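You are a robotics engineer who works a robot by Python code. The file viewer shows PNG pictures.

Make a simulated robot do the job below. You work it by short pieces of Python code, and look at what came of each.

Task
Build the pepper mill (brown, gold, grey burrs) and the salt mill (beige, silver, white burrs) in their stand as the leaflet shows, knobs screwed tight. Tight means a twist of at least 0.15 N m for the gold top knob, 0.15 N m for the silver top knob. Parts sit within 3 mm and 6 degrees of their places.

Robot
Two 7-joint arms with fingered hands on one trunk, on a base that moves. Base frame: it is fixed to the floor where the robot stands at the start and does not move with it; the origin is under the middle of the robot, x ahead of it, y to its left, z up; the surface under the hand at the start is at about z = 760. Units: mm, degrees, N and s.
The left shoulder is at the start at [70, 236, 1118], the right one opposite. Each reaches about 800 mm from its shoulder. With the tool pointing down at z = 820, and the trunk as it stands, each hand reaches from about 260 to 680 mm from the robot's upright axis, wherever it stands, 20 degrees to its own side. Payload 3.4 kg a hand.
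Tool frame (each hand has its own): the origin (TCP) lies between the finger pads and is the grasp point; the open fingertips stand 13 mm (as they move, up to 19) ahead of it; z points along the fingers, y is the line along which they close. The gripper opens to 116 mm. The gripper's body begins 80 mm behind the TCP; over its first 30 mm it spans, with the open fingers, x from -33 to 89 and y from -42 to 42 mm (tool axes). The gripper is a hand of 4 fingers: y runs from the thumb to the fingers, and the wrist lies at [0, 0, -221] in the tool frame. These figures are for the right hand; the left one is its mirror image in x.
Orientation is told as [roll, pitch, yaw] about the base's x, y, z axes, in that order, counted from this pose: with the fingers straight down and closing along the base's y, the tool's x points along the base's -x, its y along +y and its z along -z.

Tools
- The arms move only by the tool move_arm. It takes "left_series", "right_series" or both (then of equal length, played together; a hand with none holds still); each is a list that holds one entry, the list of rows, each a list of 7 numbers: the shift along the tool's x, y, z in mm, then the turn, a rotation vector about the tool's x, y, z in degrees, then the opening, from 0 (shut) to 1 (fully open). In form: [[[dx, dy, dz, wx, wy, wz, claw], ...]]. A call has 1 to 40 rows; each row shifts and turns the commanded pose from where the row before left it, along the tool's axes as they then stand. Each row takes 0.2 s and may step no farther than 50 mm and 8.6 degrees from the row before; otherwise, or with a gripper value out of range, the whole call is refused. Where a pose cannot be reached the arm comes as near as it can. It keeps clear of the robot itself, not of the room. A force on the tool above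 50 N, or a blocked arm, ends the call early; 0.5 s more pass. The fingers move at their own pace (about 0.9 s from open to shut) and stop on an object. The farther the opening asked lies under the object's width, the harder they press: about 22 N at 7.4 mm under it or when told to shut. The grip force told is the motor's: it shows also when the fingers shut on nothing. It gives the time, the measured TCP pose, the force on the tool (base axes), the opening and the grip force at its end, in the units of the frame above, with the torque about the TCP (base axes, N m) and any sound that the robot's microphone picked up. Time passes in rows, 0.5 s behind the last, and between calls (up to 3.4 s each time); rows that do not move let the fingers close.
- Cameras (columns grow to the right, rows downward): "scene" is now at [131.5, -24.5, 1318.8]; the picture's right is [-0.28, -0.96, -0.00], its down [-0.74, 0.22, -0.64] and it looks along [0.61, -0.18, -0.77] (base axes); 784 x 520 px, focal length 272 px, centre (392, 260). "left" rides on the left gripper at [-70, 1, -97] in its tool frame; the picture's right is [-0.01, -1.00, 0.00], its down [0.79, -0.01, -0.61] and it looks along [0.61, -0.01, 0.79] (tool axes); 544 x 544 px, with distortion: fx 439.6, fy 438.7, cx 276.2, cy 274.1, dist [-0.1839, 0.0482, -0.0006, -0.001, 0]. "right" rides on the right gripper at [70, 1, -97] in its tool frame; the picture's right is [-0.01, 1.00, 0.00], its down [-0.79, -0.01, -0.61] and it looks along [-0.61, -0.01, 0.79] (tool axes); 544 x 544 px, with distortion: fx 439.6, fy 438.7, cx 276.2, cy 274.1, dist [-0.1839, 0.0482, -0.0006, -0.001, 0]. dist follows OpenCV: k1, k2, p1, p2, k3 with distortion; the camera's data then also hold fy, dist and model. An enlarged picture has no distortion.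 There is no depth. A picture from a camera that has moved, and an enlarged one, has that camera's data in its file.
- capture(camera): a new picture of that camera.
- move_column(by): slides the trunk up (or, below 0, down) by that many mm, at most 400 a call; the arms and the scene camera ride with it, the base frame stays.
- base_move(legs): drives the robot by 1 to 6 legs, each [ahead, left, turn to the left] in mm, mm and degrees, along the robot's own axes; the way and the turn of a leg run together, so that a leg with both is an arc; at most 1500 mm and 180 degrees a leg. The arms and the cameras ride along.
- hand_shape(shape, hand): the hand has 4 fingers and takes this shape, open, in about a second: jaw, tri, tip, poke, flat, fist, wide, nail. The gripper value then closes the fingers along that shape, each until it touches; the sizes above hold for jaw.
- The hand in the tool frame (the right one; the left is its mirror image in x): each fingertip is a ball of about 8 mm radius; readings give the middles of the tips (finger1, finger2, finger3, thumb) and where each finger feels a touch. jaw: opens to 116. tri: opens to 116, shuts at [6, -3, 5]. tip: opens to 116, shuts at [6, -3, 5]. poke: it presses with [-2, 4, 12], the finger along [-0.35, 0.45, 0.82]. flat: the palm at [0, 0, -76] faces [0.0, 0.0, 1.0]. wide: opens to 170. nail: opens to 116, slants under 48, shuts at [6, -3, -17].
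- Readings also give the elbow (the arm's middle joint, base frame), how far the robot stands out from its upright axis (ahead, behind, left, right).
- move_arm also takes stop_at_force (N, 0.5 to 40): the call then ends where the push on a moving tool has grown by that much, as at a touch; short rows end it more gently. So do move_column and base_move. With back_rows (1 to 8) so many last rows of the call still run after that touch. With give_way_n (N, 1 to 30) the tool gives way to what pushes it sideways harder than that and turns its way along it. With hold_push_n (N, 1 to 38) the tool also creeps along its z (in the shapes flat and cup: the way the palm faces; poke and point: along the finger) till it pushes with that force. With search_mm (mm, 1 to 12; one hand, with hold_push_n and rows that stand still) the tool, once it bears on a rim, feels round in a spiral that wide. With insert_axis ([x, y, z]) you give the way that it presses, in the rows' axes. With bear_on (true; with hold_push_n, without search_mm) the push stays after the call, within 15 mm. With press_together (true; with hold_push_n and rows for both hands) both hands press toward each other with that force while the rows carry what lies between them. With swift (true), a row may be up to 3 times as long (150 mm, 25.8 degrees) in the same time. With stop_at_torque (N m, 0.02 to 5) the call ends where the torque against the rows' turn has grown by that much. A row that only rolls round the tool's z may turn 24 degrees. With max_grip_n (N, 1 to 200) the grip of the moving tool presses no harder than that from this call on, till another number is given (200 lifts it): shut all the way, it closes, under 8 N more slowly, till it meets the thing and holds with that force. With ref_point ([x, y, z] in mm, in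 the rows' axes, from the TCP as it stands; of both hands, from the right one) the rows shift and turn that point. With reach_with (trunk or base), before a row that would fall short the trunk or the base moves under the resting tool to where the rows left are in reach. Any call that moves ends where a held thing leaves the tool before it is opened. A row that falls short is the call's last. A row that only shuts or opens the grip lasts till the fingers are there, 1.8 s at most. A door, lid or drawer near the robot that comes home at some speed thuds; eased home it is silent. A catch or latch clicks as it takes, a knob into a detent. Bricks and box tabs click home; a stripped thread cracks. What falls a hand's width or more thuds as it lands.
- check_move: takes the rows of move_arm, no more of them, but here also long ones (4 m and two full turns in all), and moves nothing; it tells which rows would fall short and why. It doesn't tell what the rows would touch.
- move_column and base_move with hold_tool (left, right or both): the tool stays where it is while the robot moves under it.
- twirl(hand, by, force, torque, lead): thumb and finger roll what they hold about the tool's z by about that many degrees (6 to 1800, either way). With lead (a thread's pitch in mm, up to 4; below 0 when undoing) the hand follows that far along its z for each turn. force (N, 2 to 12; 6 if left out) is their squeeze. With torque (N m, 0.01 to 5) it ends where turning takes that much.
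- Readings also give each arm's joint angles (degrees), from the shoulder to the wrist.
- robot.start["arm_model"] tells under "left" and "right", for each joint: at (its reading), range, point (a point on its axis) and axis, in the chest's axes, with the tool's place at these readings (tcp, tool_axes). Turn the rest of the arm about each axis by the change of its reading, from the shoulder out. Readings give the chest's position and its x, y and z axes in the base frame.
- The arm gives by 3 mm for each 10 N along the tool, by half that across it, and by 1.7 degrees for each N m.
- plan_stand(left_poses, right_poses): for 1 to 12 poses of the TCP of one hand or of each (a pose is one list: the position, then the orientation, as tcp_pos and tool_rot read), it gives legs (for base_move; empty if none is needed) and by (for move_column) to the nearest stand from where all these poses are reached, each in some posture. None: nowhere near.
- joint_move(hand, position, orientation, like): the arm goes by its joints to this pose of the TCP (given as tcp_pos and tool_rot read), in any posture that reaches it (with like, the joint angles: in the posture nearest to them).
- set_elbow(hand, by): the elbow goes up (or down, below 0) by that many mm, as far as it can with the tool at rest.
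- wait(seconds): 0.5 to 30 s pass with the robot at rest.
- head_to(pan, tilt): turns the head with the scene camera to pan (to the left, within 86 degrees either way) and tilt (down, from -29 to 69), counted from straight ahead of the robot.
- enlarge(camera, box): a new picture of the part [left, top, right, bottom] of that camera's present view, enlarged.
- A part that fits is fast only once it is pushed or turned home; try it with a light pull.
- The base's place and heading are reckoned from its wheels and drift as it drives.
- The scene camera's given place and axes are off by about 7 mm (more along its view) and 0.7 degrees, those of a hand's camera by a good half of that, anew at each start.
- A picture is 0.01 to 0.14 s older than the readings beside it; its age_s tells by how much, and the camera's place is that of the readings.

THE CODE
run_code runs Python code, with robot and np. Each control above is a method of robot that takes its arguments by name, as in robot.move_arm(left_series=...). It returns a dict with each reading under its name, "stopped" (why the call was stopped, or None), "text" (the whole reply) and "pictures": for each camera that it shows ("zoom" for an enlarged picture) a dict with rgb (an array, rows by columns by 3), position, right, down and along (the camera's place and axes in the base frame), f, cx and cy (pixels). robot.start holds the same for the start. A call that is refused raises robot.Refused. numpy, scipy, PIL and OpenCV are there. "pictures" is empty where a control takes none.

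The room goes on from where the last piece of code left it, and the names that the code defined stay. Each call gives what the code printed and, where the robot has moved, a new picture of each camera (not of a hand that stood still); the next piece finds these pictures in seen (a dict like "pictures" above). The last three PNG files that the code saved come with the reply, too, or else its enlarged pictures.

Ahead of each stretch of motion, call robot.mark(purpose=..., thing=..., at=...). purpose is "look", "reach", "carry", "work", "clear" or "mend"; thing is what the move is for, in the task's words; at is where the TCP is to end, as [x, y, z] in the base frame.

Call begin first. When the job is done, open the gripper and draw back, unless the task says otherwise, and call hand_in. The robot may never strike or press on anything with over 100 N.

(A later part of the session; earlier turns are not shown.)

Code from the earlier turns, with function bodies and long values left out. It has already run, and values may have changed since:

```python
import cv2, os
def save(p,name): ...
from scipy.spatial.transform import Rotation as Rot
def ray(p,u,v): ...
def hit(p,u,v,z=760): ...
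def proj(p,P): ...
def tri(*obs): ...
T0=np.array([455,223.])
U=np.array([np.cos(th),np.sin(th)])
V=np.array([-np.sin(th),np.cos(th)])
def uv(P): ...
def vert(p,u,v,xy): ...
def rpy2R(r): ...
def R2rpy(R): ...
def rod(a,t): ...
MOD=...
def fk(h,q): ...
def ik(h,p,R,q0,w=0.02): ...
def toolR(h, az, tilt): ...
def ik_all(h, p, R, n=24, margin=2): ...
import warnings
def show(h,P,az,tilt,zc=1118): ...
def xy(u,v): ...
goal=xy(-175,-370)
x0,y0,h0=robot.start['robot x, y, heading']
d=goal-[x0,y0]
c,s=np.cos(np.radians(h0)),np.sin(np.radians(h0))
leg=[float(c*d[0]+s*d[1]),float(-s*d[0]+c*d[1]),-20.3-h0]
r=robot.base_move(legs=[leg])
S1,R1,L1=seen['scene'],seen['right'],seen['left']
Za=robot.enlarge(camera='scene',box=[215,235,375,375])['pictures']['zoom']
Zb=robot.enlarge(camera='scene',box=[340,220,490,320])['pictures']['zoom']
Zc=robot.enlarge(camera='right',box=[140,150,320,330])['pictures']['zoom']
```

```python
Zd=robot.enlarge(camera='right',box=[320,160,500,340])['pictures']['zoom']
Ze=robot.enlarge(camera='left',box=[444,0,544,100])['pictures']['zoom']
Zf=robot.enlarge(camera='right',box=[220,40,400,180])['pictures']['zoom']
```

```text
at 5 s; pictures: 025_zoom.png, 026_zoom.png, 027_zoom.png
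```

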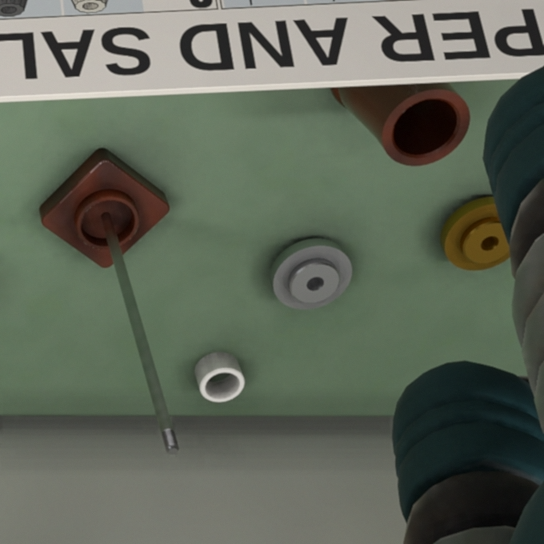

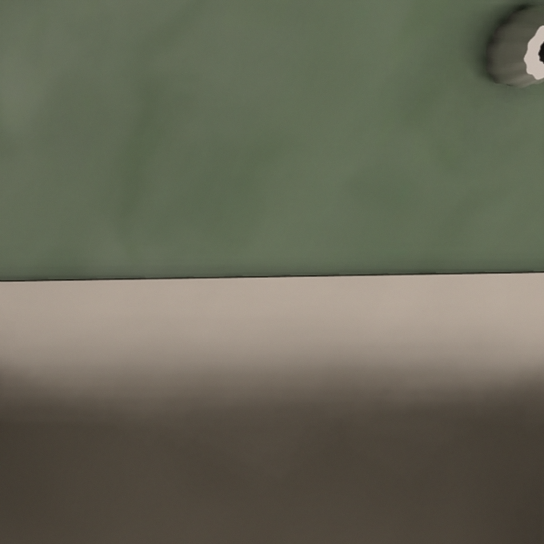

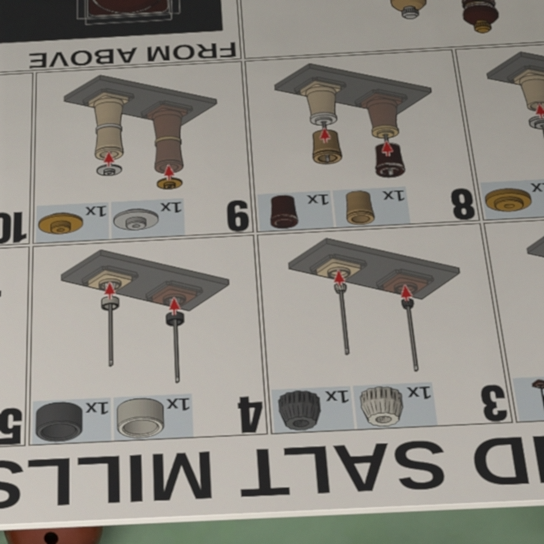

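```python
def dia(p,u0,u1,v,z):
    P=hit(p,(u0+u1)/2,v,z);dep=(P-p['position'])@p['along'];return (u1-u0)*dep/p['f']
print('table corners',uv(hit(Za,104,174)),uv(hit(Zb,678,47)),uv(hit(S1,578,393)),uv(hit(L1,78,221)),uv(hit(Zc,52,449)))
print('leaflet top',[uv(tri(*o)[0]) for o in [((S1,353,304),(L1,400,136)),((S1,522,256),(R1,133,197))]], 'foot',uv(hit(L1,357,42,762)),uv(hit(L1,349,174,762)))
for n,o in dict(browntip=((Zb,283,88),(Zd,173,452)),brownroot=((Zb,281,311),(Zd,107,216)),whitering=((Zb,103,191),(Zd,221,385)),silvmid=((Zb,65,298),(Zd,315,284)),brownUp=((Zb,438,170),(Zc,440,357)),goldtop=((Zb,485,116),(Zc,322,413)),beigehead=((Zb,635,172),(Zc,192,306)),goldmid=((Za,499,208),(Zd,488,243)),beigeUp=((Za,296,433),(L1,174,38)),goldknob=((S1,238,402),(L1,119,97)),silvknob=((S1,351,382),(L1,318,124))).items():
    X,e=tri(*o);print(n,X,uv(X),e)
for n,(p,a,b,z) in dict(brownhead=(Zc,291,144,795),spring2=(Zc,90,165,780),whitecone=(Ze,549,53,778),greycone=(Za,289,373,778),greyring=(Za,177,316,775),beigeLow=(Za,182,190,830),brownLow=(Zd,424,124,830),silvtop=(Za,513,352,775),spring1=(L1,223,84,772),beigeroot=(Za,358,251,775),beigetip=(Za,270,101,978)).items():
    X=hit(p,a,b,z);print(n,X,uv(X))
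print('dias: whitering',dia(Zb,82,125,195,775),'mid',dia(Zb,29,102,305,770),'upTop',dia(Zb,400,477,172,830),'upBot',dia(Zb,400,462,235,765),'head',dia(Zb,588,671,190,780),'goldtop',dia(Zb,454,515,125,768),'shaft',dia(Zb,277,288,130,950))
Zg=robot.enlarge(camera='left',box=[80,120,280,240])['pictures']['zoom']
Zh=robot.enlarge(camera='left',box=[90,0,340,140])['pictures']['zoom']
Zi=robot.enlarge(camera='scene',box=[195,395,345,510])['pictures']['zoom']
```

```text
table corners [626.6    2.52 760.  ] [ 626.97 -935.12  760.  ] [   0.6  -931.75  760.  ] [  0.18   8.31 760.  ] [ 620.31 -936.3   760.  ]
leaflet top [array([ 248.78, -423.31, 1036.75]), array([ 281.62, -846.62, 1008.76])] foot [ 282.92 -428.34  762.  ] [  90.29 -436.65  762.  ]
browntip [ 691.82 -474.8   972.99] [ 464.21 -572.3   972.99] [2.3, 2.3]
brownroot [ 689.84 -473.55  770.85] [ 461.91 -571.81  770.85] [2.3, 2.3]
whitering [ 844.46 -434.6   768.17] [ 593.41 -481.64  768.17] [3.5, 3.5]
silvmid [ 780.38 -366.09  771.62] [ 509.55 -439.61  771.62] [2.2, 2.2]
brownUp [ 690.74 -601.32  820.17] [ 507.08 -691.34  820.17] [3.4, 3.4]
goldtop [ 742.65 -696.04  767.78] [ 588.63 -762.16  767.78] [3.2, 3.2]
beigehead [ 627.02 -724.27  794.84] [ 489.98 -828.76  794.84] [2.9, 2.9]
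goldmid [ 789.05 -264.17  768.56] [ 482.31 -341.02  768.56] [2.6, 2.6]
beigeUp [661.28 -63.94 835.1 ] [ 293.01 -197.55  835.1 ] [5.1, 5.1]
goldknob [616.16  52.98 779.19] [ 210.14 -103.55  779.19] [3.0, 3.0]
silvknob [ 489.41 -193.5   792.71] [ 176.78 -378.7   792.71] [1.9, 1.9]
brownhead [ 551.44 -632.2   795.  ] [ 387.15 -768.62  795.  ]
spring2 [ 532.8  -740.19  780.  ] [ 407.13 -876.37  780.  ]
whitecone [ 547.65 -529.57  778.  ] [ 347.99 -673.68  778.  ]
greycone [744.93 -62.98 778.  ] [ 371.14 -167.63  778.  ]
greyring [847.56  -6.8  775.  ] [447.91 -79.33 775.  ]
beigeLow [917.57 -54.77 830.  ] [ 530.2  -100.04  830.  ]
brownLow [ 651.35 -310.76  830.  ] [ 369.33 -432.49  830.  ]
silvtop [ 660.12 -211.04  775.  ] [ 342.96 -335.91  775.  ]
spring1 [578.58 -90.21 772.  ] [ 224.57 -250.88  772.  ]
beigeroot [ 818.99 -148.    775.  ] [ 470.09 -221.68  775.  ]
beigetip [ 816.89 -147.86  978.  ] [ 468.08 -222.27  978.  ]
dias: whitering 29.49866630606247 mid 47.35031950230479 upTop 49.57713053744231 upBot 42.11488501342443 head 56.722723640293474 goldtop 44.05781695052036 shaft 5.9948757196137
at 5 s; pictures: 028_zoom.png, 029_zoom.png, 030_zoom.png
```

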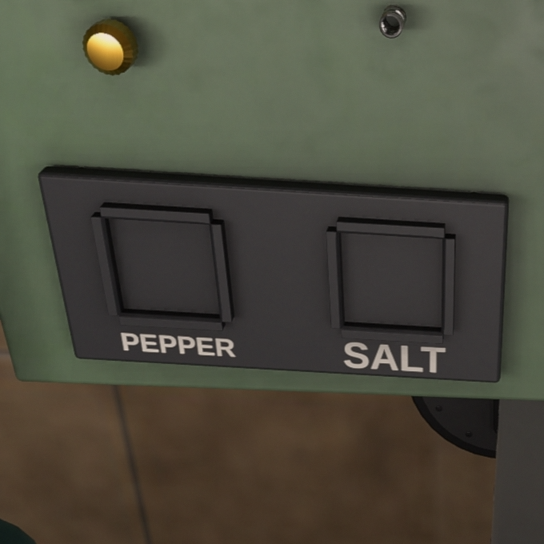

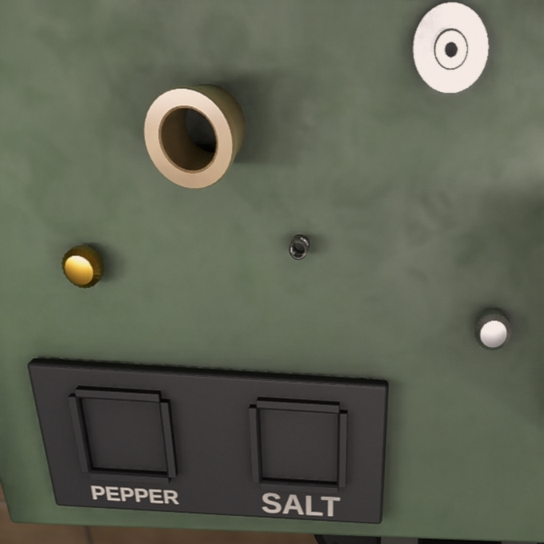

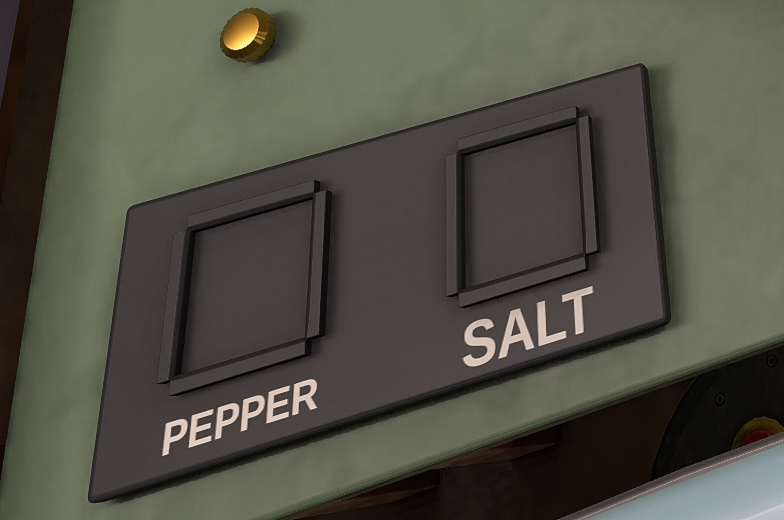

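```python
robot.mark(purpose='reach',thing='brown base with shaft',at=[691,-474,955])
r=robot.hand_shape(shape='tip',hand='right');print(r['right_fingertips'],r['right_finger_gap'])
r=robot.hand_shape(shape='tip',hand='left');print(r['text'])
z=robot.enlarge(camera='scene',box=[480,60,740,250])
z=robot.enlarge(camera='scene',box=[120,40,340,240])
```

```text
[[18.7, 66.3, 5.3], [-19.2, 65.8, 5.2], [-18.6, -65.9, 4.8], [19.0, -65.7, 5.6]] 115.9
clock: 7.2
left_tcp_pos: [625.2, -182.5, 1282.8]
left_tool_rot: [0.1, 0.1, -19.7]
left_wrist_force: [-0.6, 1.2, 0.3]
left_wrist_torque: [0.03, 0.04, -0.03]
left_finger_gap: 115.9
left_grasp_force: 0.1
left_shape: tip
left_fingertips: [[-19.2, 65.9, 5.2], [19.2, 66.0, 4.9], [18.5, -66.5, 4.7], [-18.9, -65.5, 5.2]]
left_joint angles: [100.4, 21.0, -69.4, 82.4, -82.9, 115.2, -25.2]
left_elbow: [564.8, 89.0, 1373.7]
right_tcp_pos: [356.0, -496.2, 1288.8]
right_tool_rot: [0.1, 0.1, -19.7]
right_wrist_force: [-1.3, 0.3, -0.1]
right_wrist_torque: [0.01, -0.01, -0.02]
right_finger_gap: 115.9
right_grasp_force: 0.0
right_shape: tip
right_fingertips: [[18.7, 66.3, 5.3], [-19.2, 65.8, 5.2], [-18.6, -65.9, 4.8], [19.0, -65.7, 5.6]]
right_joint angles: [7.8, 114.3, 22.2, 122.5, -52.8, 100.1, 129.1]
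right_elbow: [68.9, -571.2, 1440.9]
trunk travel left (down, up): [-823.0, 117.0]
robot x, y, heading: [152.7, -93.0, -19.9]
stands out: [570.0, 263.0, 381.0, 559.0]
chest position: [155.8, -94.1, 1316.6]
chest axes: [[0.9417, -0.3365, -0.0023], [0.3365, 0.9417, 0.001], [0.0019, -0.0017, 1.0]]
head pan, tilt: [-16.5, 50.4]
at 7 s; pictures: scene, 033_zoom.png, 034_zoom.png
```

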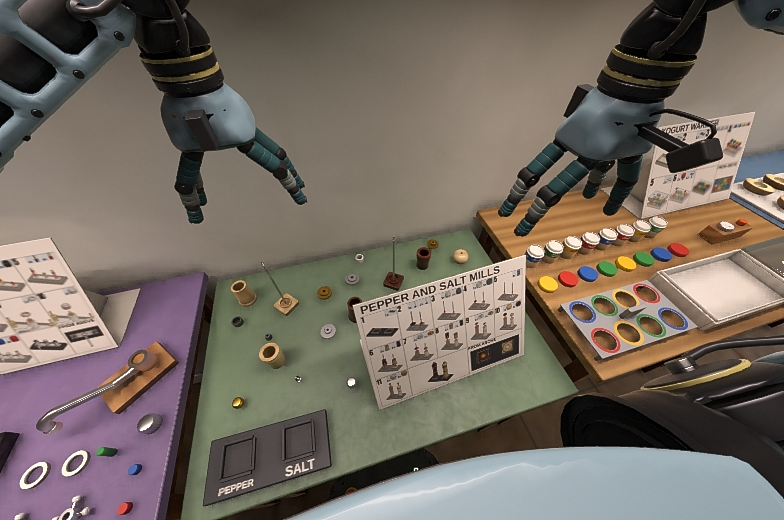

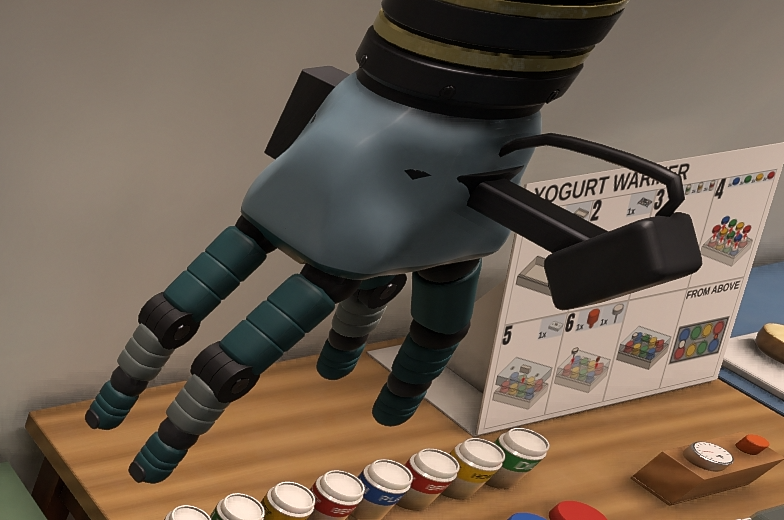

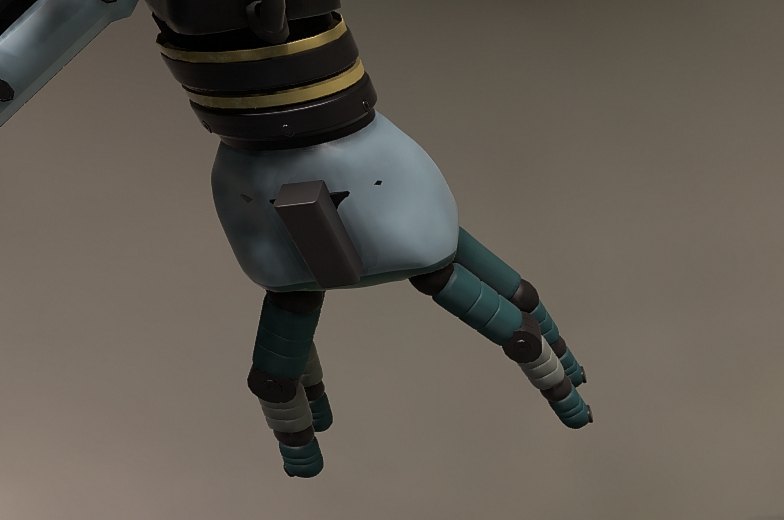

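```python
st=r
def pose(h,s=None):
    s=s or st;return np.array(s[h+'_tcp_pos'],float),rpy2R(s[h+'_tool_rot'])
Zr=robot.enlarge(camera='scene',box=[480,60,740,250])['pictures']['zoom']
p,R=pose('right')
def toolplane(Zp,u,v,ax,val,p,R):
    o,d=ray(Zp,u,v);o=R.T@(o-p);d=R.T@d;return o+d*(val-o[ax])/d[ax]
for q in [(302,68),(265,150),(335,84),(548,260),(557,307),(698,272),(690,215)]: print(q,toolplane(Zr,*q,1,8 if q[0]<400 else (20 if q[0]<600 else -20),p,R))
print('tips',proj(Zr,[p+R@np.array(t) for t in st['right_fingertips']]))
# obstacles in table frame (u,v,z)
PARTS=dict(brownbase=(463,-572,42,16),beigebase=(469,-222,42,16),brownshaft=(463,-572,3,218),beigeshaft=(469,-222,3,218),greycone=(371,-168,10,18),whitecone=(348,-674,10,18),greyring=(448,-79,15,18),whitering=(593,-482,15,18),
 spring1=(225,-248,6,25),spring2=(407,-876,6,25),beigeLow=(530,-100,28,72),brownLow=(372,-432,28,72),goldmid=(482,-341,24,16),silvmid=(510,-440,24,16),beigeUp=(293,-195,25,70),brownUp=(507,-691,25,70),
 silvtop=(343,-336,22,14),goldtop=(589,-762,22,14),beigehead=(490,-829,28,45),brownhead=(387,-769,28,45),goldknob=(210,-100,13,22),silvknob=(178,-378,13,22))
LBL=np.array([95,-434,762.]);LBR=np.array([123,-858,762.]);LTL=np.array([249,-423,1024.])
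def rectdist(P,o,a,b):
    d=P-o;s=np.clip(d@a/(a@a),0,1);t=np.clip(d@b/(b@b),0,1);return np.linalg.norm(d-s[:,None]*a-t[:,None]*b,axis=1)
la=LBR-LBL;lb=LTL-LBL;lb=lb-la*(lb@la)/(la@la)
def cyld(P,c):
    dr=np.maximum(np.hypot(P[:,0]-c[0],P[:,1]-c[1])-c[2],0);dz=np.maximum(P[:,2]-760-c[3],0);return np.hypot(dr,dz)
def clear(P,rad,parts,skip=()):
    out={'leaflet':(rectdist(P,LBL,la,lb)-rad).min(),'wall':(640-P[:,0]-rad).min()}
    for n,c in parts.items():
        if n not in skip: out[n]=(cyld(P,c)-rad).min()
    k=min(out,key=out.get);return out[k],k,out['leaflet']
HS=np.array([[0,20,-100,30],[0,-20,-100,30],[0,0,-135,36],[0,0,-175,36],[0,0,-221,45],[73,15,-98,18],[73,-15,-98,18],[48,0,-105,12],[-35,0,-100,14],
 [-19,66,5,9],[-19,-66,5,9],[-19,58,-30,12],[-19,-58,-30,12],[-19,40,-60,13],[-19,-40,-60,13],[15,45,-35,13],[15,-45,-35,13]],float)
def spheres(h,p,R,E=None,S=None):
    A=HS.copy()
    if h=='left':A[:,0]*=-1
    P=p+A[:,:3]@R.T;rad=A[:,3]
    if E is not None:
        W=p-R[:,2]*221;t=np.linspace(0,1,7)[1:,None]
        P=np.vstack([P,W+(E-W)*t,E+(S-E)*t]);rad=np.r_[rad,[50]*6,[55]*6]
    return P,rad
# fast swivel IK
AXZ={}
for h in MOD:
    R0_=fk(h,np.zeros(7))[1];ax=[]
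    for i in range(7):
        q=np.zeros(7);q[i]=10;ax.append(np.round(Rot.from_matrix(fk(h,q)[1]@R0_.T).as_rotvec()/np.radians(10)))
    E0=np.array([28.5,0,-273.2]);W0=np.array([0,0,-576.8]);q4s=np.linspace(2,144,300)
    ds=np.linalg.norm([E0+rod(ax[3],np.radians(a))@(W0-E0) for a in q4s],axis=1)
    AXZ[h]=(np.array(ax),np.round(R0_),q4s,ds)
def ik_all(h,p,R,n=36,margin=4):
    ax,Rz,q4s,ds=AXZ[h];m=MOD[h];S=np.array([68.,236. if h=='left' else -236.,0])
    W=p-R[:,2]*221.3-S;d=np.linalg.norm(W);i0=np.argmax(ds)
    if d>ds[i0]-4 or d<ds[-1]: return np.zeros((0,7)),np.zeros((0,3)),np.zeros(0)
    q4=np.interp(-d,-ds[i0:],q4s[i0:]);R4=rod(ax[3],np.radians(q4));Wl=E0+R4@(W0-E0)
    Ra=Rot.align_vectors([W/d],[Wl/np.linalg.norm(Wl)])[0]
    seq=lambda a:(''.join('XYZ'[int(np.argmax(abs(v)))] for v in a),a.sum(1))
    s1,g1=seq(ax[:3]);s2,g2=seq(ax[4:])
    Rs=Rot.from_rotvec(np.outer(np.arange(n)*2*np.pi/n,W/d))*Ra
    e=Rs.as_euler(s1,degrees=True);w=((Rs*Rot.from_matrix(R4)).inv()*Rot.from_matrix(R@Rz.T)).as_euler(s2,degrees=True);El=S+Rs.apply(E0)
    Q=np.vstack([np.c_[a*g1,np.full(n,q4),b*g2] for a in (e,e*[1,-1,1]+180) for b in (w,w*[1,-1,1]+[180,0,180])]);Q=(Q+180)%360-180
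    mg=np.minimum((Q-m['rng'][:,0]).min(1),(m['rng'][:,1]-Q).min(1));k=mg>margin
    return Q[k],np.tile(El,(4,1))[k],mg[k]
def PIN(h): return np.array([6. if h=='right' else -6.,-3,5])
def evalp(h,P,az,tilt,rob,zc,parts,skip=()):
    # all in the table frame; rob=(u,v,heading)
    R=toolR(h,az,tilt);p=np.array(P,float)-R@PIN(h);C=np.array([rob[0],rob[1],zc]);Rc=Rot.from_euler('z',rob[2],degrees=True).as_matrix()
    c0,k,lf=clear(*spheres(h,p,R),parts,skip)
    if c0<5: return None
    Q,E,mg=ik_all(h,Rc.T@(p-C),Rc.T@R);best=None
    S=C+Rc@np.array([68.,236. if h=='left' else -236.,0])
    for q,e,m_ in zip(Q,E,mg):
        c,k,lf=clear(*spheres(h,p,R,C+Rc@e,S),{n:c for n,c in parts.items() if c[3]>100},skip)
        sc=min(c,lf-15,m_*2,50)
        if best is None or sc>best[0]: best=(round(sc),az,tilt,zc,q.round(),round(c0),round(lf))
    return best
import time;t=time.time()
noshaft={k:v for k,v in PARTS.items() if 'shaft' not in k and 'base' not in k}
for rob in [(-174,-401,0),(-130,-450,0)]:
  print(rob)
  for n in ['whitecone','whitering','spring2','brownLow','silvmid','brownUp','goldtop','beigehead','brownhead','greyring','beigeLow']:
    c=PARTS[n];h='left' if c[1]>-300 else 'right';res=[]
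    for zc in (1050,1150,1250,1350):
        for az in range(-90,91,15):
            b=evalp(h,(c[0],c[1],760+c[3]-7),az,35,rob,zc,noshaft,(n,))
            if b: res.append(b)
    res.sort(key=lambda b:-b[0]);print(n,res[:2])
print(time.time()-t)
```

```text
(302, 68) [ -61.89    8.   -123.5 ]
(265, 150) [-61.39   8.   -93.45]
(335, 84) [ -44.37    8.   -123.58]
(548, 260) [  63.05   20.   -113.13]
(557, 307) [  73.73   20.   -104.17]
(698, 272) [  78.51  -20.   -111.41]
(690, 215) [  66.17  -20.   -122.44]
tips [[165.34 476.44]
 [119.15 421.32]
 [350.87 372.55]
 [408.41 421.43]]
(-174, -401, 0)
whitecone [(-37, -90, 35, 1150, array([  95.,   16., -139.,   71.,   90.,  -76.,   56.]), 43, -22), (-39, -90, 35, 1250, array([  77.,    8., -137.,   49.,  -94.,   70., -128.]), 43, -24)]
whitering []
spring2 [(23, 45, 35, 1050, array([  88.,   65., -105.,   54.,  133.,  -60., -160.]), 9, 38), (15, 45, 35, 1150, array([ 70.,  55., -98.,  38., -39.,  56.,   7.]), 9, 30)]
brownLow [(2, 90, 35, 1250, array([  85.,   11., -138.,   56.,  -11.,   37.,   -3.]), 66, 17), (-5, 90, 35, 1150, array([ 102.,   17., -139.,   72.,  -14.,   38.,    7.]), 66, 10)]
silvmid [(-44, 60, 35, 1050, array([  69.,    6.,  -55.,   36., -105.,   64.,   48.]), 10, -29)]
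brownUp [(8, -30, 35, 1250, array([ 82., -15., 143.,  42.,  19.,  18., 130.]), 47, 25), (5, -15, 35, 1250, array([ 84., -15., 142.,  49.,  72.,  14.,  65.]), 48, 20)]
goldtop []
beigehead [(-18, -30, 35, 1150, array([ 96.,  -5., 143.,  59.,  63.,  18.,  73.]), 21, -3), (-23, -45, 35, 1150, array([ 91.,  -8., 135.,  51.,  39.,  24., 117.]), 21, -8)]
brownhead [(-10, -90, 35, 1250, array([  78.,  -13.,  141.,   40.,    3.,   48., -165.]), 16, 5), (-20, -90, 35, 1150, array([  95.,   25., -136.,   63.,   86.,  -75.,   41.]), 16, -5)]
greyring [(50, -45, 35, 1050, array([  39.,   26.,   -1.,   71.,   50.,  -88., -138.]), 19, 326), (50, -30, 35, 1050, array([  34.,   17.,    8.,   81.,   33.,  -89., -127.]), 36, 299)]
beigeLow [(50, -30, 35, 1050, array([  57.,   15.,   -0.,   53.,   31.,  -83., -127.]), 52, 283), (50, -15, 35, 1050, array([  53.,   12.,    1.,   62.,   19.,  -82., -110.]), 65, 269)]
(-130, -450, 0)
whitecone [(-24, -90, 35, 1250, array([  79.,    8., -135.,   62.,  -97.,   74., -115.]), 43, -9), (-26, -90, 35, 1150, array([  96.,   14., -136.,   81.,   89.,  -79.,   67.]), 43, -11)]
whitering []
spring2 [(50, 60, 35, 1050, array([  86.,   72., -101.,   69.,  -51.,   64.,   14.]), 25, 68), (48, 60, 35, 1150, array([ 67.,  64., -92.,  57., -47.,  57.,   3.]), 25, 63)]
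brownLow [(14, 90, 35, 1250, array([  87.,   11., -136.,   69.,  -21.,   27.,    9.]), 66, 29), (11, 90, 35, 1350, array([  67.,    2., -135.,   40.,  -13.,   33.,   -6.]), 66, 26)]
silvmid [(-21, 60, 35, 1150, array([  87.,   -1., -141.,   41.,  -14.,   29.,   34.]), 10, -6), (-31, 60, 35, 1050, array([ 103.,    4., -141.,   57.,  -18.,   31.,   44.]), 10, -16)]
brownUp [(23, -60, 35, 1250, array([  76.,    1., -134.,   30.,   83.,  -60.,   17.]), 53, 38), (23, -45, 35, 1250, array([  80.,   13., -128.,   51.,   66.,  -56.,   16.]), 52, 38)]
goldtop [(-27, 0, 35, 1150, array([  84.,   -6.,  136.,   37., -100.,  -28., -133.]), 10, -12), (-34, 0, 35, 1050, array([ 101.,  -12.,  137.,   54., -100.,  -34., -138.]), 10, -19)]
beigehead [(10, -45, 35, 1250, array([ 83., -14., 140.,  55.,  26.,  12., 134.]), 21, 25), (9, -60, 35, 1250, array([ 79., -11., 140.,  42.,   5.,  28., 167.]), 25, 25)]
brownhead [(6, -90, 35, 1250, array([  85.,   17., -142.,   62.,   86.,  -67.,   54.]), 16, 21), (-8, 90, 35, 1050, array([ 68.,  63., -70.,  74., -65.,  83.,   7.]), 32, 7)]
greyring [(50, -45, 35, 1050, array([  30.,   39.,   -1.,   79.,   63.,  -87., -138.]), 19, 292), (50, -30, 35, 1050, array([  24.,   29.,    9.,   88.,   46.,  -88., -125.]), 36, 280)]
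beigeLow [(50, -30, 35, 1050, array([  48.,   21.,    4.,   66.,   35.,  -90., -128.]), 52, 249), (50, -15, 35, 1050, array([  44.,   18.,    6.,   75.,   25.,  -89., -112.]), 65, 238)]
4.080124139785767
at 7 s; pictures: 036_zoom.png
```

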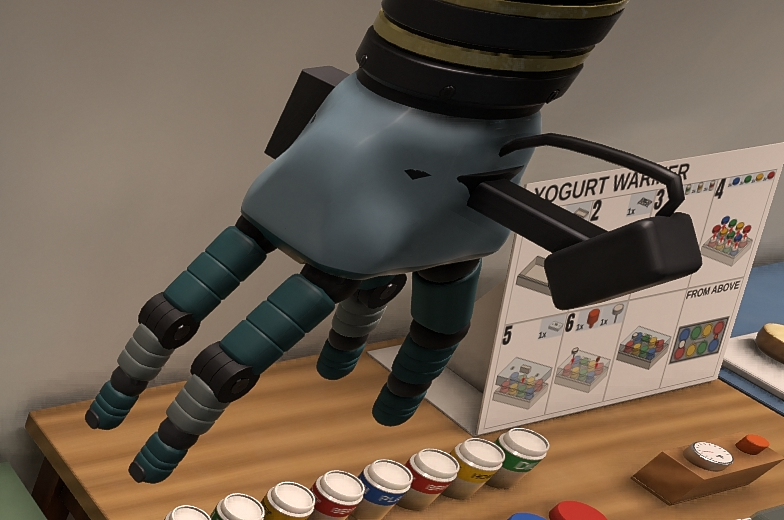

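```python
print(os.cpu_count(), AXZ['right'][3][-1])
HS[8]=[-48,0,-105,14]
MILL={'pepper':(85,-115),'salt':(83,-240)}
tt=np.linspace(0,1,6)[1:,None]
def evalp(h,P,az,tilt,rob,zc,parts,skip=(),tall=(),hc={},full=False):
    R=toolR(h,az,tilt);p=np.array(P,float)-R@PIN(h);C=np.array([rob[0],rob[1],zc]);Rc=rod(np.array([0,0,1.]),np.radians(rob[2]))
    S=C+Rc@np.array([68.,236. if h=='left' else -236.,0]);W=p-R[:,2]*221.3;d=np.linalg.norm(W-S)
    if d>574 or d<AXZ[h][3][-1]: return None
    key=(h,tuple(P),az,tilt,tuple(parts),skip)
    if key not in hc: hc[key]=clear(*spheres(h,p,R),parts,skip)
    c0,k,lf0=hc[key]
    if c0<8: return None
    Q,E,mg=ik_all(h,Rc.T@(p-C),Rc.T@R,n=24)
    ok=(Q[:,2]<60)&(Q[:,1]>-8);Q,E,mg=Q[ok],E[ok],mg[ok]
    if not len(Q): return None
    E=C+E@Rc.T
    Pp=np.concatenate([W+(E[:,None]-W)*tt,E[:,None]+(S-E[:,None])*tt],1).reshape(-1,3)
    c=rectdist(Pp,LBL,la,lb)
    for t_ in tall: c=np.minimum(c,cyld(Pp,t_))
    # chest as a capsule
    Pc=(Pp-C)@Rc;cd=np.linalg.norm(np.maximum(np.abs(Pc-[20,0,-60])-[40,80,90],0),axis=1)-70
    cd=cd.reshape(-1,10)[:,:5].min(1)-45
    c=c.reshape(-1,10).min(1)-50
    sc=np.minimum(np.minimum(np.minimum(c,lf0)-10,mg*3),np.minimum(cd+30,min(c0*2,60)));i=np.argmax(sc)
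    if full: return Q,E,sc,c,mg
    return (round(sc[i]),h,az,tilt,zc,Q[i].round())
STEP=dict(greycone=3,whitecone=3,greyring=4,whitering=4,spring1=5,spring2=5,beigeLow=6,brownLow=6,goldmid=7,silvmid=7,beigeUp=8,brownUp=8,silvtop=9,goldtop=9,beigehead=10,brownhead=10,goldknob=11,silvknob=11)
SH=[(85,-115,4,240),(83,-240,4,240)]
def best_pick(n,rob,zcs,hands=('left','right'),allr=False):
    c=PARTS[n];parts={k:v for k,v in PARTS.items() if STEP.get(k,0)>=STEP[n]};res=[]
    for h in hands:
        if (h=='left' and c[1]<-700): continue
        for zc in zcs:
            for tilt in ((38,) if STEP[n]<8 else (0,20,38)):
                for az in range(-105,136,15):
                    b=evalp(h,(c[0],c[1],760+c[3]-8),az,tilt,rob,zc,parts,(n,),SH)
                    if b: res.append(b)
    res.sort(key=lambda b:-b[0])
    return res if allr else (res[0] if res else (-99,))
def best_place(m,h,rob,zcs,tilt=38,zs=(800,1020),allr=False):
    other={'o':SH[1] if m=='pepper' else SH[0]};res=[]
    for zc in zcs:
        for az in range(-150,181,15):
            bs=[evalp(h,MILL[m]+(z,),az,tilt,rob,zc,other,(),SH) for z in zs]
            if all(bs): res.append((min(b[0] for b in bs),)+bs[0][1:]+(bs[-1][-1],))
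    res.sort(key=lambda b:-b[0])
    return res if allr else (res[0] if res else (-99,))
t=time.time()
for rob in [(-60,-480,30),(-40,-480,20),(-80,-440,30),(-30,-500,40),(-90,-420,20)]:
  for zc in (1200,1300):
    print(rob,zc,{n:(lambda b:str(b[0])+(b[1][0] if len(b)>1 else ''))(best_pick(n,rob,(zc,))) for n in ['whitecone','whitering','spring2','brownLow','silvmid','goldtop','beigehead','brownhead','greyring','beigeLow']},[best_place(m,h,rob,(zc,))[0] for m in MILL for h in ('left','right')])
print(time.time()-t)
```

```text
2 234.2423574240501
(-60, -480, 30) 1200 {'whitecone': '50r', 'whitering': '37r', 'spring2': '52r', 'brownLow': '60l', 'silvmid': '60r', 'goldtop': '37r', 'beigehead': '60r', 'brownhead': '60r', 'greyring': '52l', 'beigeLow': '60l'} [60, -11, 45, 30]
(-60, -480, 30) 1300 {'whitecone': '50r', 'whitering': '37r', 'spring2': '52r', 'brownLow': '60l', 'silvmid': '60r', 'goldtop': '37r', 'beigehead': '60r', 'brownhead': '60r', 'greyring': '47l', 'beigeLow': '-99'} [60, -99, 45, 42]
(-40, -480, 20) 1200 {'whitecone': '43r', 'whitering': '37r', 'spring2': '52r', 'brownLow': '60l', 'silvmid': '60r', 'goldtop': '37r', 'beigehead': '60r', 'brownhead': '60r', 'greyring': '60l', 'beigeLow': '60l'} [55, -99, 27, 24]
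(-40, -480, 20) 1300 {'whitecone': '51r', 'whitering': '37r', 'spring2': '52r', 'brownLow': '60l', 'silvmid': '60r', 'goldtop': '37r', 'beigehead': '60r', 'brownhead': '53r', 'greyring': '60l', 'beigeLow': '60l'} [60, -99, 38, 52]
(-80, -440, 30) 1200 {'whitecone': '39r', 'whitering': '37r', 'spring2': '36r', 'brownLow': '60r', 'silvmid': '60r', 'goldtop': '37r', 'beigehead': '60r', 'brownhead': '60r', 'greyring': '56l', 'beigeLow': '60r'} [60, 34, 45, 39]
(-80, -440, 30) 1300 {'whitecone': '43r', 'whitering': '37r', 'spring2': '25r', 'brownLow': '60r', 'silvmid': '60r', 'goldtop': '37r', 'beigehead': '60r', 'brownhead': '60r', 'greyring': '-99', 'beigeLow': '-99'} [60, 35, 51, 32]
(-30, -500, 40) 1200 {'whitecone': '51r', 'whitering': '37r', 'spring2': '52r', 'brownLow': '60r', 'silvmid': '60r', 'goldtop': '37r', 'beigehead': '60r', 'brownhead': '60r', 'greyring': '42l', 'beigeLow': '60r'} [60, 40, 42, 43]
(-30, -500, 40) 1300 {'whitecone': '51r', 'whitering': '37r', 'spring2': '52r', 'brownLow': '60r', 'silvmid': '60r', 'goldtop': '37r', 'beigehead': '60r', 'brownhead': '60r', 'greyring': '-99', 'beigeLow': '-99'} [60, 16, 45, 41]
(-90, -420, 20) 1200 {'whitecone': '26r', 'whitering': '37r', 'spring2': '42r', 'brownLow': '60l', 'silvmid': '48r', 'goldtop': '37r', 'beigehead': '60r', 'brownhead': '48r', 'greyring': '60l', 'beigeLow': '60l'} [60, 15, 52, 28]
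(-90, -420, 20) 1300 {'whitecone': '34r', 'whitering': '37r', 'spring2': '19r', 'brownLow': '60l', 'silvmid': '57r', 'goldtop': '23r', 'beigehead': '60r', 'brownhead': '45r', 'greyring': '60l', 'beigeLow': '-99'} [60, 21, 48, 32]
6.958186864852905
at 7 s; pictures: none, as the robot has not moved
```

```python
t=time.time();out=[]
for u_ in (-90,-60,-30):
  for v_ in (-450,-480,-510):
    for hd in (30,40,50):
      for zc in (1180,1240):
        rob=(u_,v_,hd)
        a=[best_pick(n,rob,(zc,))[0] for n in ['whitecone','whitering','spring2','brownLow','goldtop','greyring','beigeLow','greycone','spring1']]
        b=[best_place(m,h,rob,(zc,))[0] for m,h in [('pepper','left'),('pepper','right'),('salt','left'),('salt','right')]]
        out.append((min(a+b),sum(a+b),rob,zc,a,b))
out.sort(key=lambda o:(-o[0],-o[1]))
for o in out[:14]:print(o)
print(time.time()-t)
```

```text
(-99, 491, (-30, -450, 40), 1240, [51, 37, 37, 60, 37, 54, 60, -99, 35], [60, 60, 42, 57])
(-99, 489, (-30, -450, 50), 1180, [43, 37, 30, 60, 37, 60, 60, -99, 37], [60, 60, 44, 60])
(-99, 488, (-30, -510, 50), 1180, [47, 37, 49, 60, 37, 41, 60, -99, 37], [60, 60, 39, 60])
(-99, 482, (-30, -450, 40), 1180, [48, 37, 38, 60, 37, 55, 60, -99, 23], [60, 60, 43, 60])
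(-99, 478, (-30, -480, 50), 1240, [51, 37, 37, 60, 37, 42, 60, -99, 37], [60, 60, 36, 60])
(-99, 470, (-60, -480, 50), 1240, [51, 37, 30, 60, 37, 42, 60, -99, 37], [60, 60, 35, 60])
(-99, 469, (-60, -480, 50), 1180, [51, 37, 31, 60, 37, 42, 60, -99, 35], [60, 60, 35, 60])
(-99, 469, (-30, -450, 50), 1240, [47, 37, 25, 60, 37, 55, 60, -99, 38], [60, 60, 29, 60])
(-99, 468, (-30, -480, 40), 1180, [51, 37, 48, 60, 37, 45, 60, -99, 26], [60, 53, 41, 49])
(-99, 461, (-60, -450, 40), 1240, [46, 37, 29, 60, 37, 30, 60, -99, 43], [60, 60, 38, 60])
(-99, 461, (-60, -510, 50), 1180, [51, 37, 40, 60, 37, 28, 60, -99, 37], [60, 60, 30, 60])
(-99, 461, (-30, -480, 40), 1240, [51, 37, 24, 60, 37, 47, 60, -99, 40], [60, 50, 44, 50])
(-99, 461, (-30, -480, 50), 1180, [44, 37, 21, 60, 37, 42, 60, -99, 36], [60, 60, 43, 60])
(-99, 460, (-60, -450, 30), 1180, [45, 37, 46, 60, 37, 60, 60, -99, 33], [60, 28, 47, 46])
26.100720167160034
at 7 s; pictures: none, as the robot has not moved
```

```python
rob=(-65,-480,42)
def detail(h,P,az,tilt,zc,parts={},skip=()):
    o=evalp(h,P,az,tilt,rob,zc,parts,skip,SH,full=True)
    if o is None: return None
    Q,E,sc,c,mg=o;s=''
    for br in (1,-1):
        k=np.where(Q[:,5]*br>0)[0]
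        if len(k): i=k[np.argmax(sc[k]+0.01*np.minimum(c[k],90)+0.02*mg[k])];s+=f' | {round(sc[i])} {Q[i].round().astype(int)} Ez{round(E[i,2])} c{round(c[i])}'
    return s
for n in ['whitecone','whitering','spring2','brownLow','silvmid','goldmid','greyring','beigeLow','spring1']:
    res=best_pick(n,rob,(1200,),allr=True)[:3];c=PARTS[n]
    for b in res: print(n,b[1],b[2],b[3],detail(b[1],(c[0],c[1],752+c[3]),b[2],b[3],1200,{k:v for k,v in PARTS.items() if STEP.get(k,0)>=STEP[n]},(n,)))
for m in MILL:
  for h,azs in (('right',(30,60,120,150)),('left',(-60,-30,0,30))):
    for az in azs:
      for z in (800,1020): print(m,h,az,z,detail(h,MILL[m]+(z,),az,38,1200))
```

```text
whitecone right -105 38  | 45 [  23   81  -69  117 -116   92  -80] Ez1139 c55 | 45 [ 23  81 -69 117  64 -92 100] Ez1139 c55
whitecone right -90 38  | 26 [  20   80  -69  122 -127   94  -87] Ez1134 c36 | 26 [ 20  80 -69 122  53 -94  93] Ez1134 c36
whitecone right -75 38  | 14 [  83   76 -142  127 -131   86  -85] Ez1168 c24 | 14 [  83   76 -142  127   49  -86   95] Ez1168 c24
whitering right 0 38  | 35 [  80   64 -125   98 -152   54 -155] Ez1160 c106 | 37 [ 52  68 -90  98  24 -59  13] Ez1121 c80
spring2 right 60 38  | 39 [  12   99 -120   76   60   64  -73] Ez1214 c49 | 39 [  12   99 -120   76 -120  -64  107] Ez1214 c49
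spring2 right 75 38  | 21 [   8   95 -116   66   50   70  -75] Ez1197 c60 | 21 [   8   95 -116   66 -130  -70  105] Ez1197 c60
spring2 right 45 38  | 19 [  13  102 -121   85   72   59  -74] Ez1229 c34 | 19 [  13  102 -121   85 -108  -59  106] Ez1229 c34
brownLow right -105 38  | 60 [  90   34 -126   89  -76   90  -72] Ez1183 c120 | 60 [  90   34 -126   89  104  -90  108] Ez1183 c120
brownLow right -90 38  | 60 [  89   33 -125   94  -85   92  -78] Ez1181 c102 | 60 [  89   33 -125   94   95  -92  102] Ez1181 c102
brownLow right -75 38  | 60 [  89   33 -124  100  -94   94  -84] Ez1179 c80 | 60 [  89   33 -124  100   86  -94   96] Ez1179 c80
silvmid right 75 38  | 60 [ 41  80 -82 100 -89  14  65] Ez1147 c89 | 60 [  41   80  -82  100   91  -14 -115] Ez1147 c89
silvmid right 90 38  | 60 [ 50  78 -91  92 -53  24  20] Ez1146 c93 | 47 [   8   73  -40   92  108  -34 -151] Ez1107 c57
silvmid right 105 38  | 60 [ 58  74 -97  82 -43  38  -1] Ez1142 c92 | 14 [   7   63  -27   82  104  -54 -167] Ez1069 c26
goldmid right -60 38  | 60 [  75   15 -117   56 -106   89 -118] Ez1117 c78 | 60 [  75   15 -117   56   74  -89   62] Ez1117 c78
goldmid right -45 38  | 60 [  77   20 -119   69 -114   86 -122] Ez1126 c85 | 60 [  77   20 -119   69   66  -86   58] Ez1126 c85
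goldmid right -75 38  | 53 [  72    9 -116   39  -97   92 -117] Ez1105 c63 | 53 [  72    9 -116   39   83  -92   63] Ez1105 c63
greyring left 0 38  | 12 [  71   -8 -124   28  -60   22   76] Ez1099 c22 | 12 [  71   -8 -124   28  120  -22 -104] Ez1099 c22
greyring left 15 38  | 6 [  68   -6 -109   34 -112   28  123] Ez1090 c16 | 6 [  68   -6 -109   34   68  -28  -57] Ez1090 c16
beigeLow right 30 38  | 40 [  66    8  -84   45 -145   55  156] Ez1091 c50 | 60 [  78    6 -113   45   57  -47  -14] Ez1132 c82
beigeLow right 45 38  | 60 [  73   15 -100   52 -128   42  147] Ez1118 c78 | 60 [  73   15 -100   52   52  -42  -33] Ez1118 c78
beigeLow right 60 38  | 60 [  75   19 -102   53 -113   33  122] Ez1123 c82 | 60 [  75   19 -102   53   67  -33  -58] Ez1123 c82
spring1 right 30 38  | 34 [-16  -5 -45 108 135  76 143] Ez934 c46 | 34 [-16  -5 -45 108 -45 -76 -37] Ez934 c46
spring1 left 45 38  | 29 [-15  -8 -47 105 136  73 137] Ez936 c50 | 29 [ -6   0 -54 105 -36 -80 -34] Ez926 c39
spring1 left 30 38  | 22 [-17  -3 -44 111 148  66 120] Ez934 c32 | 22 [-17  -3 -44 111 -32 -66 -60] Ez934 c32
pepper right 30 800 None
pepper right 30 1020 None
pepper right 60 800  | -42 [ 29  -8 -84  88  -7 -84 -21] Ez968 c-32
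pepper right 60 1020 None
pepper right 120 800  | 41 [  83    1 -123   94 -133   25  136] Ez1149 c51 | 41 [  83    1 -123   94   47  -25  -44] Ez1149 c51
pepper right 120 1020  | 60 [ 104   11 -101  110  -97   42  118] Ez1263 c152 | 60 [ 104   11 -101  110   83  -42  -62] Ez1263 c152
pepper right 150 800  | 59 [  82   -1 -122   79  -57   26   37] Ez1147 c69 | 59 [  82   -1 -122   79  123  -26 -143] Ez1147 c69
pepper right 150 1020  | 60 [ 90  11 -90  96 -73  55  62] Ez1202 c128 | 60 [  90   11  -90   96  107  -55 -118] Ez1202 c128
pepper left -60 800  | 60 [  9  54 -32 108 -93  72  13] Ez1033 c110 | 15 [   9   54  -32  108   87  -72 -167] Ez1033 c110
pepper left -60 1020  | 58 [ 27  62 -18 125 -73  91  37] Ez1089 c193 | 58 [  27   62  -18  125  107  -91 -143] Ez1089 c193
pepper left -30 800  | 60 [ -19   17    4  122 -128   86   26] Ez944 c114 | 60 [ -19   30   -2  122   59  -76 -147] Ez967 c122
pepper left -30 1020 None
pepper left 0 800  | 35 [ -31    0    5  132 -150   74   43] Ez952 c129 | 35 [ -31    0    5  132   30  -74 -137] Ez952 c129
pepper left 0 1020 None
pepper left 30 800  | 24 [-38   0  -9 136  -1 -60 -96] Ez968 c110
pepper left 30 1020 None
salt right 30 800  | 16 [  -2   -6  -76  100  -42 -100  -12] Ez931 c36
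salt right 30 1020 None
salt right 60 800  | 7 [-15   4 -66 115 141  77 134] Ez932 c50 | 7 [-15   4 -66 115 -39 -77 -46] Ez932 c50
salt right 60 1020  | 34 [ 106   -4  -94  132 -115   94 -151] Ez1271 c157 | 34 [106  -4 -94 132  65 -94  29] Ez1271 c157
salt right 120 800  | -14 [  -9   14  -48  121 -160   72   61] Ez930 c-4 | 19 [ -27   -7  -34  121   10  -78 -144] Ez949 c33
salt right 120 1020 None
salt right 150 800  | 18 [  98    5 -141  111 -102    2   89] Ez1217 c34 | 18 [  98    5 -141  111   78   -2  -91] Ez1217 c34
salt right 150 1020  | 48 [ 140   13 -130  128   -2   19   18] Ez1397 c162 | 48 [ 128   22 -121  128  140  -24 -130] Ez1352 c162
salt left -60 800  | 56 [ -10   39  -26  125 -117   77   26] Ez979 c79 | 56 [   1   51  -40  125   69  -66 -148] Ez1014 c78
salt left -60 1020 None
salt left -30 800  | 24 [ -38    0   -7  136 -149   83   23] Ez967 c115 | 24 [ -38    0   -7  136   31  -83 -157] Ez967 c115
salt left -30 1020 None
salt left 0 800 None
salt left 0 1020 None
salt left 30 800  | 20 [-31  28 -47 137 148  68 134] Ez976 c130 | 20 [-31  28 -47 137 -32 -68 -46] Ez976 c130
salt left 30 1020 None
at 7 s; pictures: none, as the robot has not moved
```

```python
t=time.time();out=[]
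for hd in (25,35,45,55,65):
  umax=-28+50*np.cos(np.radians(hd))-105*np.sin(np.radians(hd))
  for u_ in (round(umax),round(umax)-30):
    for v_ in (-440,-480,-520,-560):
        rob=(u_,v_,hd)
        A=[best_pick(n,rob,(1150,1250)) for n in ['whitecone','whitering','spring2','brownLow','goldtop','greyring','beigeLow','spring1']]
        B=[best_place(m,h,rob,(1250,1350)) for m,h in [('pepper','left'),('pepper','right'),('salt','left'),('salt','right')]]
        a=[x[0] for x in A];b=[x[0] for x in B]
        out.append((min(a+b),sum(a+b),rob,[str(x[0])+(x[1][0] if len(x)>1 else '') for x in A],[(x[0],x[2],x[4]) if len(x)>1 else None for x in B]))
out.sort(key=lambda o:(-o[1]))
for o in out[:16]:print(o)
print(time.time()-t)
c=robot.check_move(right_series=[[[-100,0,0,0,0,0,1]]]);print(c)
```

```text
(-6, 593, (-102, -480, 65), ['51r', '37r', '-6r', '60r', '37r', '60r', '60r', '54r'], [(60, -75, 1250), (60, -150, 1250), (60, -45, 1250), (60, -150, 1250)])
(19, 593, (-102, -520, 65), ['51r', '37r', '19r', '60r', '37r', '42r', '60r', '47r'], [(60, -75, 1250), (60, 135, 1250), (60, -45, 1250), (60, -150, 1250)])
(-1, 592, (-115, -440, 55), ['51r', '37r', '-1r', '60r', '37r', '60r', '60r', '55r'], [(60, -90, 1250), (60, -150, 1250), (53, -45, 1350), (60, -150, 1250)])
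(20, 592, (-115, -480, 55), ['51r', '37r', '20r', '60r', '37r', '42r', '60r', '45r'], [(60, -90, 1250), (60, 150, 1250), (60, -45, 1350), (60, -150, 1250)])
(37, 591, (-47, -440, 35), ['51r', '37r', '37r', '60r', '37r', '60l', '60l', '39r'], [(60, -120, 1250), (51, 135, 1250), (49, 180, 1350), (50, 180, 1350)])
(37, 591, (-77, -440, 35), ['50r', '37r', '37r', '60r', '37r', '49l', '60r', '47r'], [(60, -120, 1250), (57, 150, 1250), (44, 180, 1350), (53, -150, 1250)])
(27, 588, (-97, -480, 45), ['51r', '37r', '38r', '60r', '37r', '27r', '60r', '51r'], [(60, -105, 1250), (60, 150, 1250), (47, -60, 1350), (60, -150, 1250)])
(-19, 585, (-132, -480, 65), ['51r', '37r', '-19r', '60r', '37r', '60r', '60r', '59r'], [(60, -75, 1250), (60, -150, 1250), (60, -45, 1250), (60, -150, 1250)])
(35, 583, (-67, -480, 45), ['51r', '37r', '35r', '60r', '37r', '35r', '60r', '46r'], [(60, -105, 1250), (60, 135, 1250), (42, 90, 1250), (60, -150, 1250)])
(29, 582, (-85, -520, 55), ['51r', '37r', '31r', '60r', '37r', '29r', '60r', '37l'], [(60, -90, 1250), (60, 165, 1250), (60, -45, 1350), (60, -135, 1250)])
(25, 581, (-102, -560, 65), ['51r', '37r', '25r', '60r', '37r', '34r', '60r', '37r'], [(60, -60, 1250), (60, 150, 1250), (60, -45, 1250), (60, -150, 1250)])
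(21, 579, (-97, -440, 45), ['51r', '37r', '21r', '60r', '37r', '42r', '60r', '53r'], [(60, -105, 1250), (60, 165, 1250), (38, -60, 1350), (60, -150, 1250)])
(-1, 578, (-85, -440, 55), ['51r', '37r', '-1r', '60r', '37r', '60r', '60r', '47r'], [(60, -105, 1250), (60, -150, 1250), (47, -60, 1350), (60, -150, 1250)])
(-28, 575, (-102, -440, 65), ['51r', '37r', '-28r', '60r', '37r', '60r', '60r', '58r'], [(60, -90, 1250), (60, -150, 1250), (60, -45, 1350), (60, -135, 1250)])
(21, 573, (-115, -520, 55), ['51r', '37r', '25r', '60r', '37r', '21r', '60r', '42r'], [(60, -75, 1250), (60, 180, 1250), (60, 75, 1250), (60, -150, 1350)])
(-1, 573, (-132, -520, 65), ['51r', '37r', '-1r', '60r', '37r', '38r', '60r', '51r'], [(60, -60, 1250), (60, 135, 1250), (60, -45, 1250), (60, -150, 1250)])
32.40508699417114
{'stopped': None, 'text': 'every row is in reach\nright fingertips at the last pose, as now bent (base frame): [[453.0, -460.0, 1284.0], [489.0, -472.0, 1284.0], [444.0, -597.0, 1284.0], [409.0, -584.0, 1284.0]]', 'every row is in reach': '', 'right fingertips at the last pose, as now bent (base frame)': [[453.0, -460.0, 1284.0], [489.0, -472.0, 1284.0], [444.0, -597.0, 1284.0], [409.0, -584.0, 1284.0]], 'pictures': {}}
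at 7 s; pictures: scene
```

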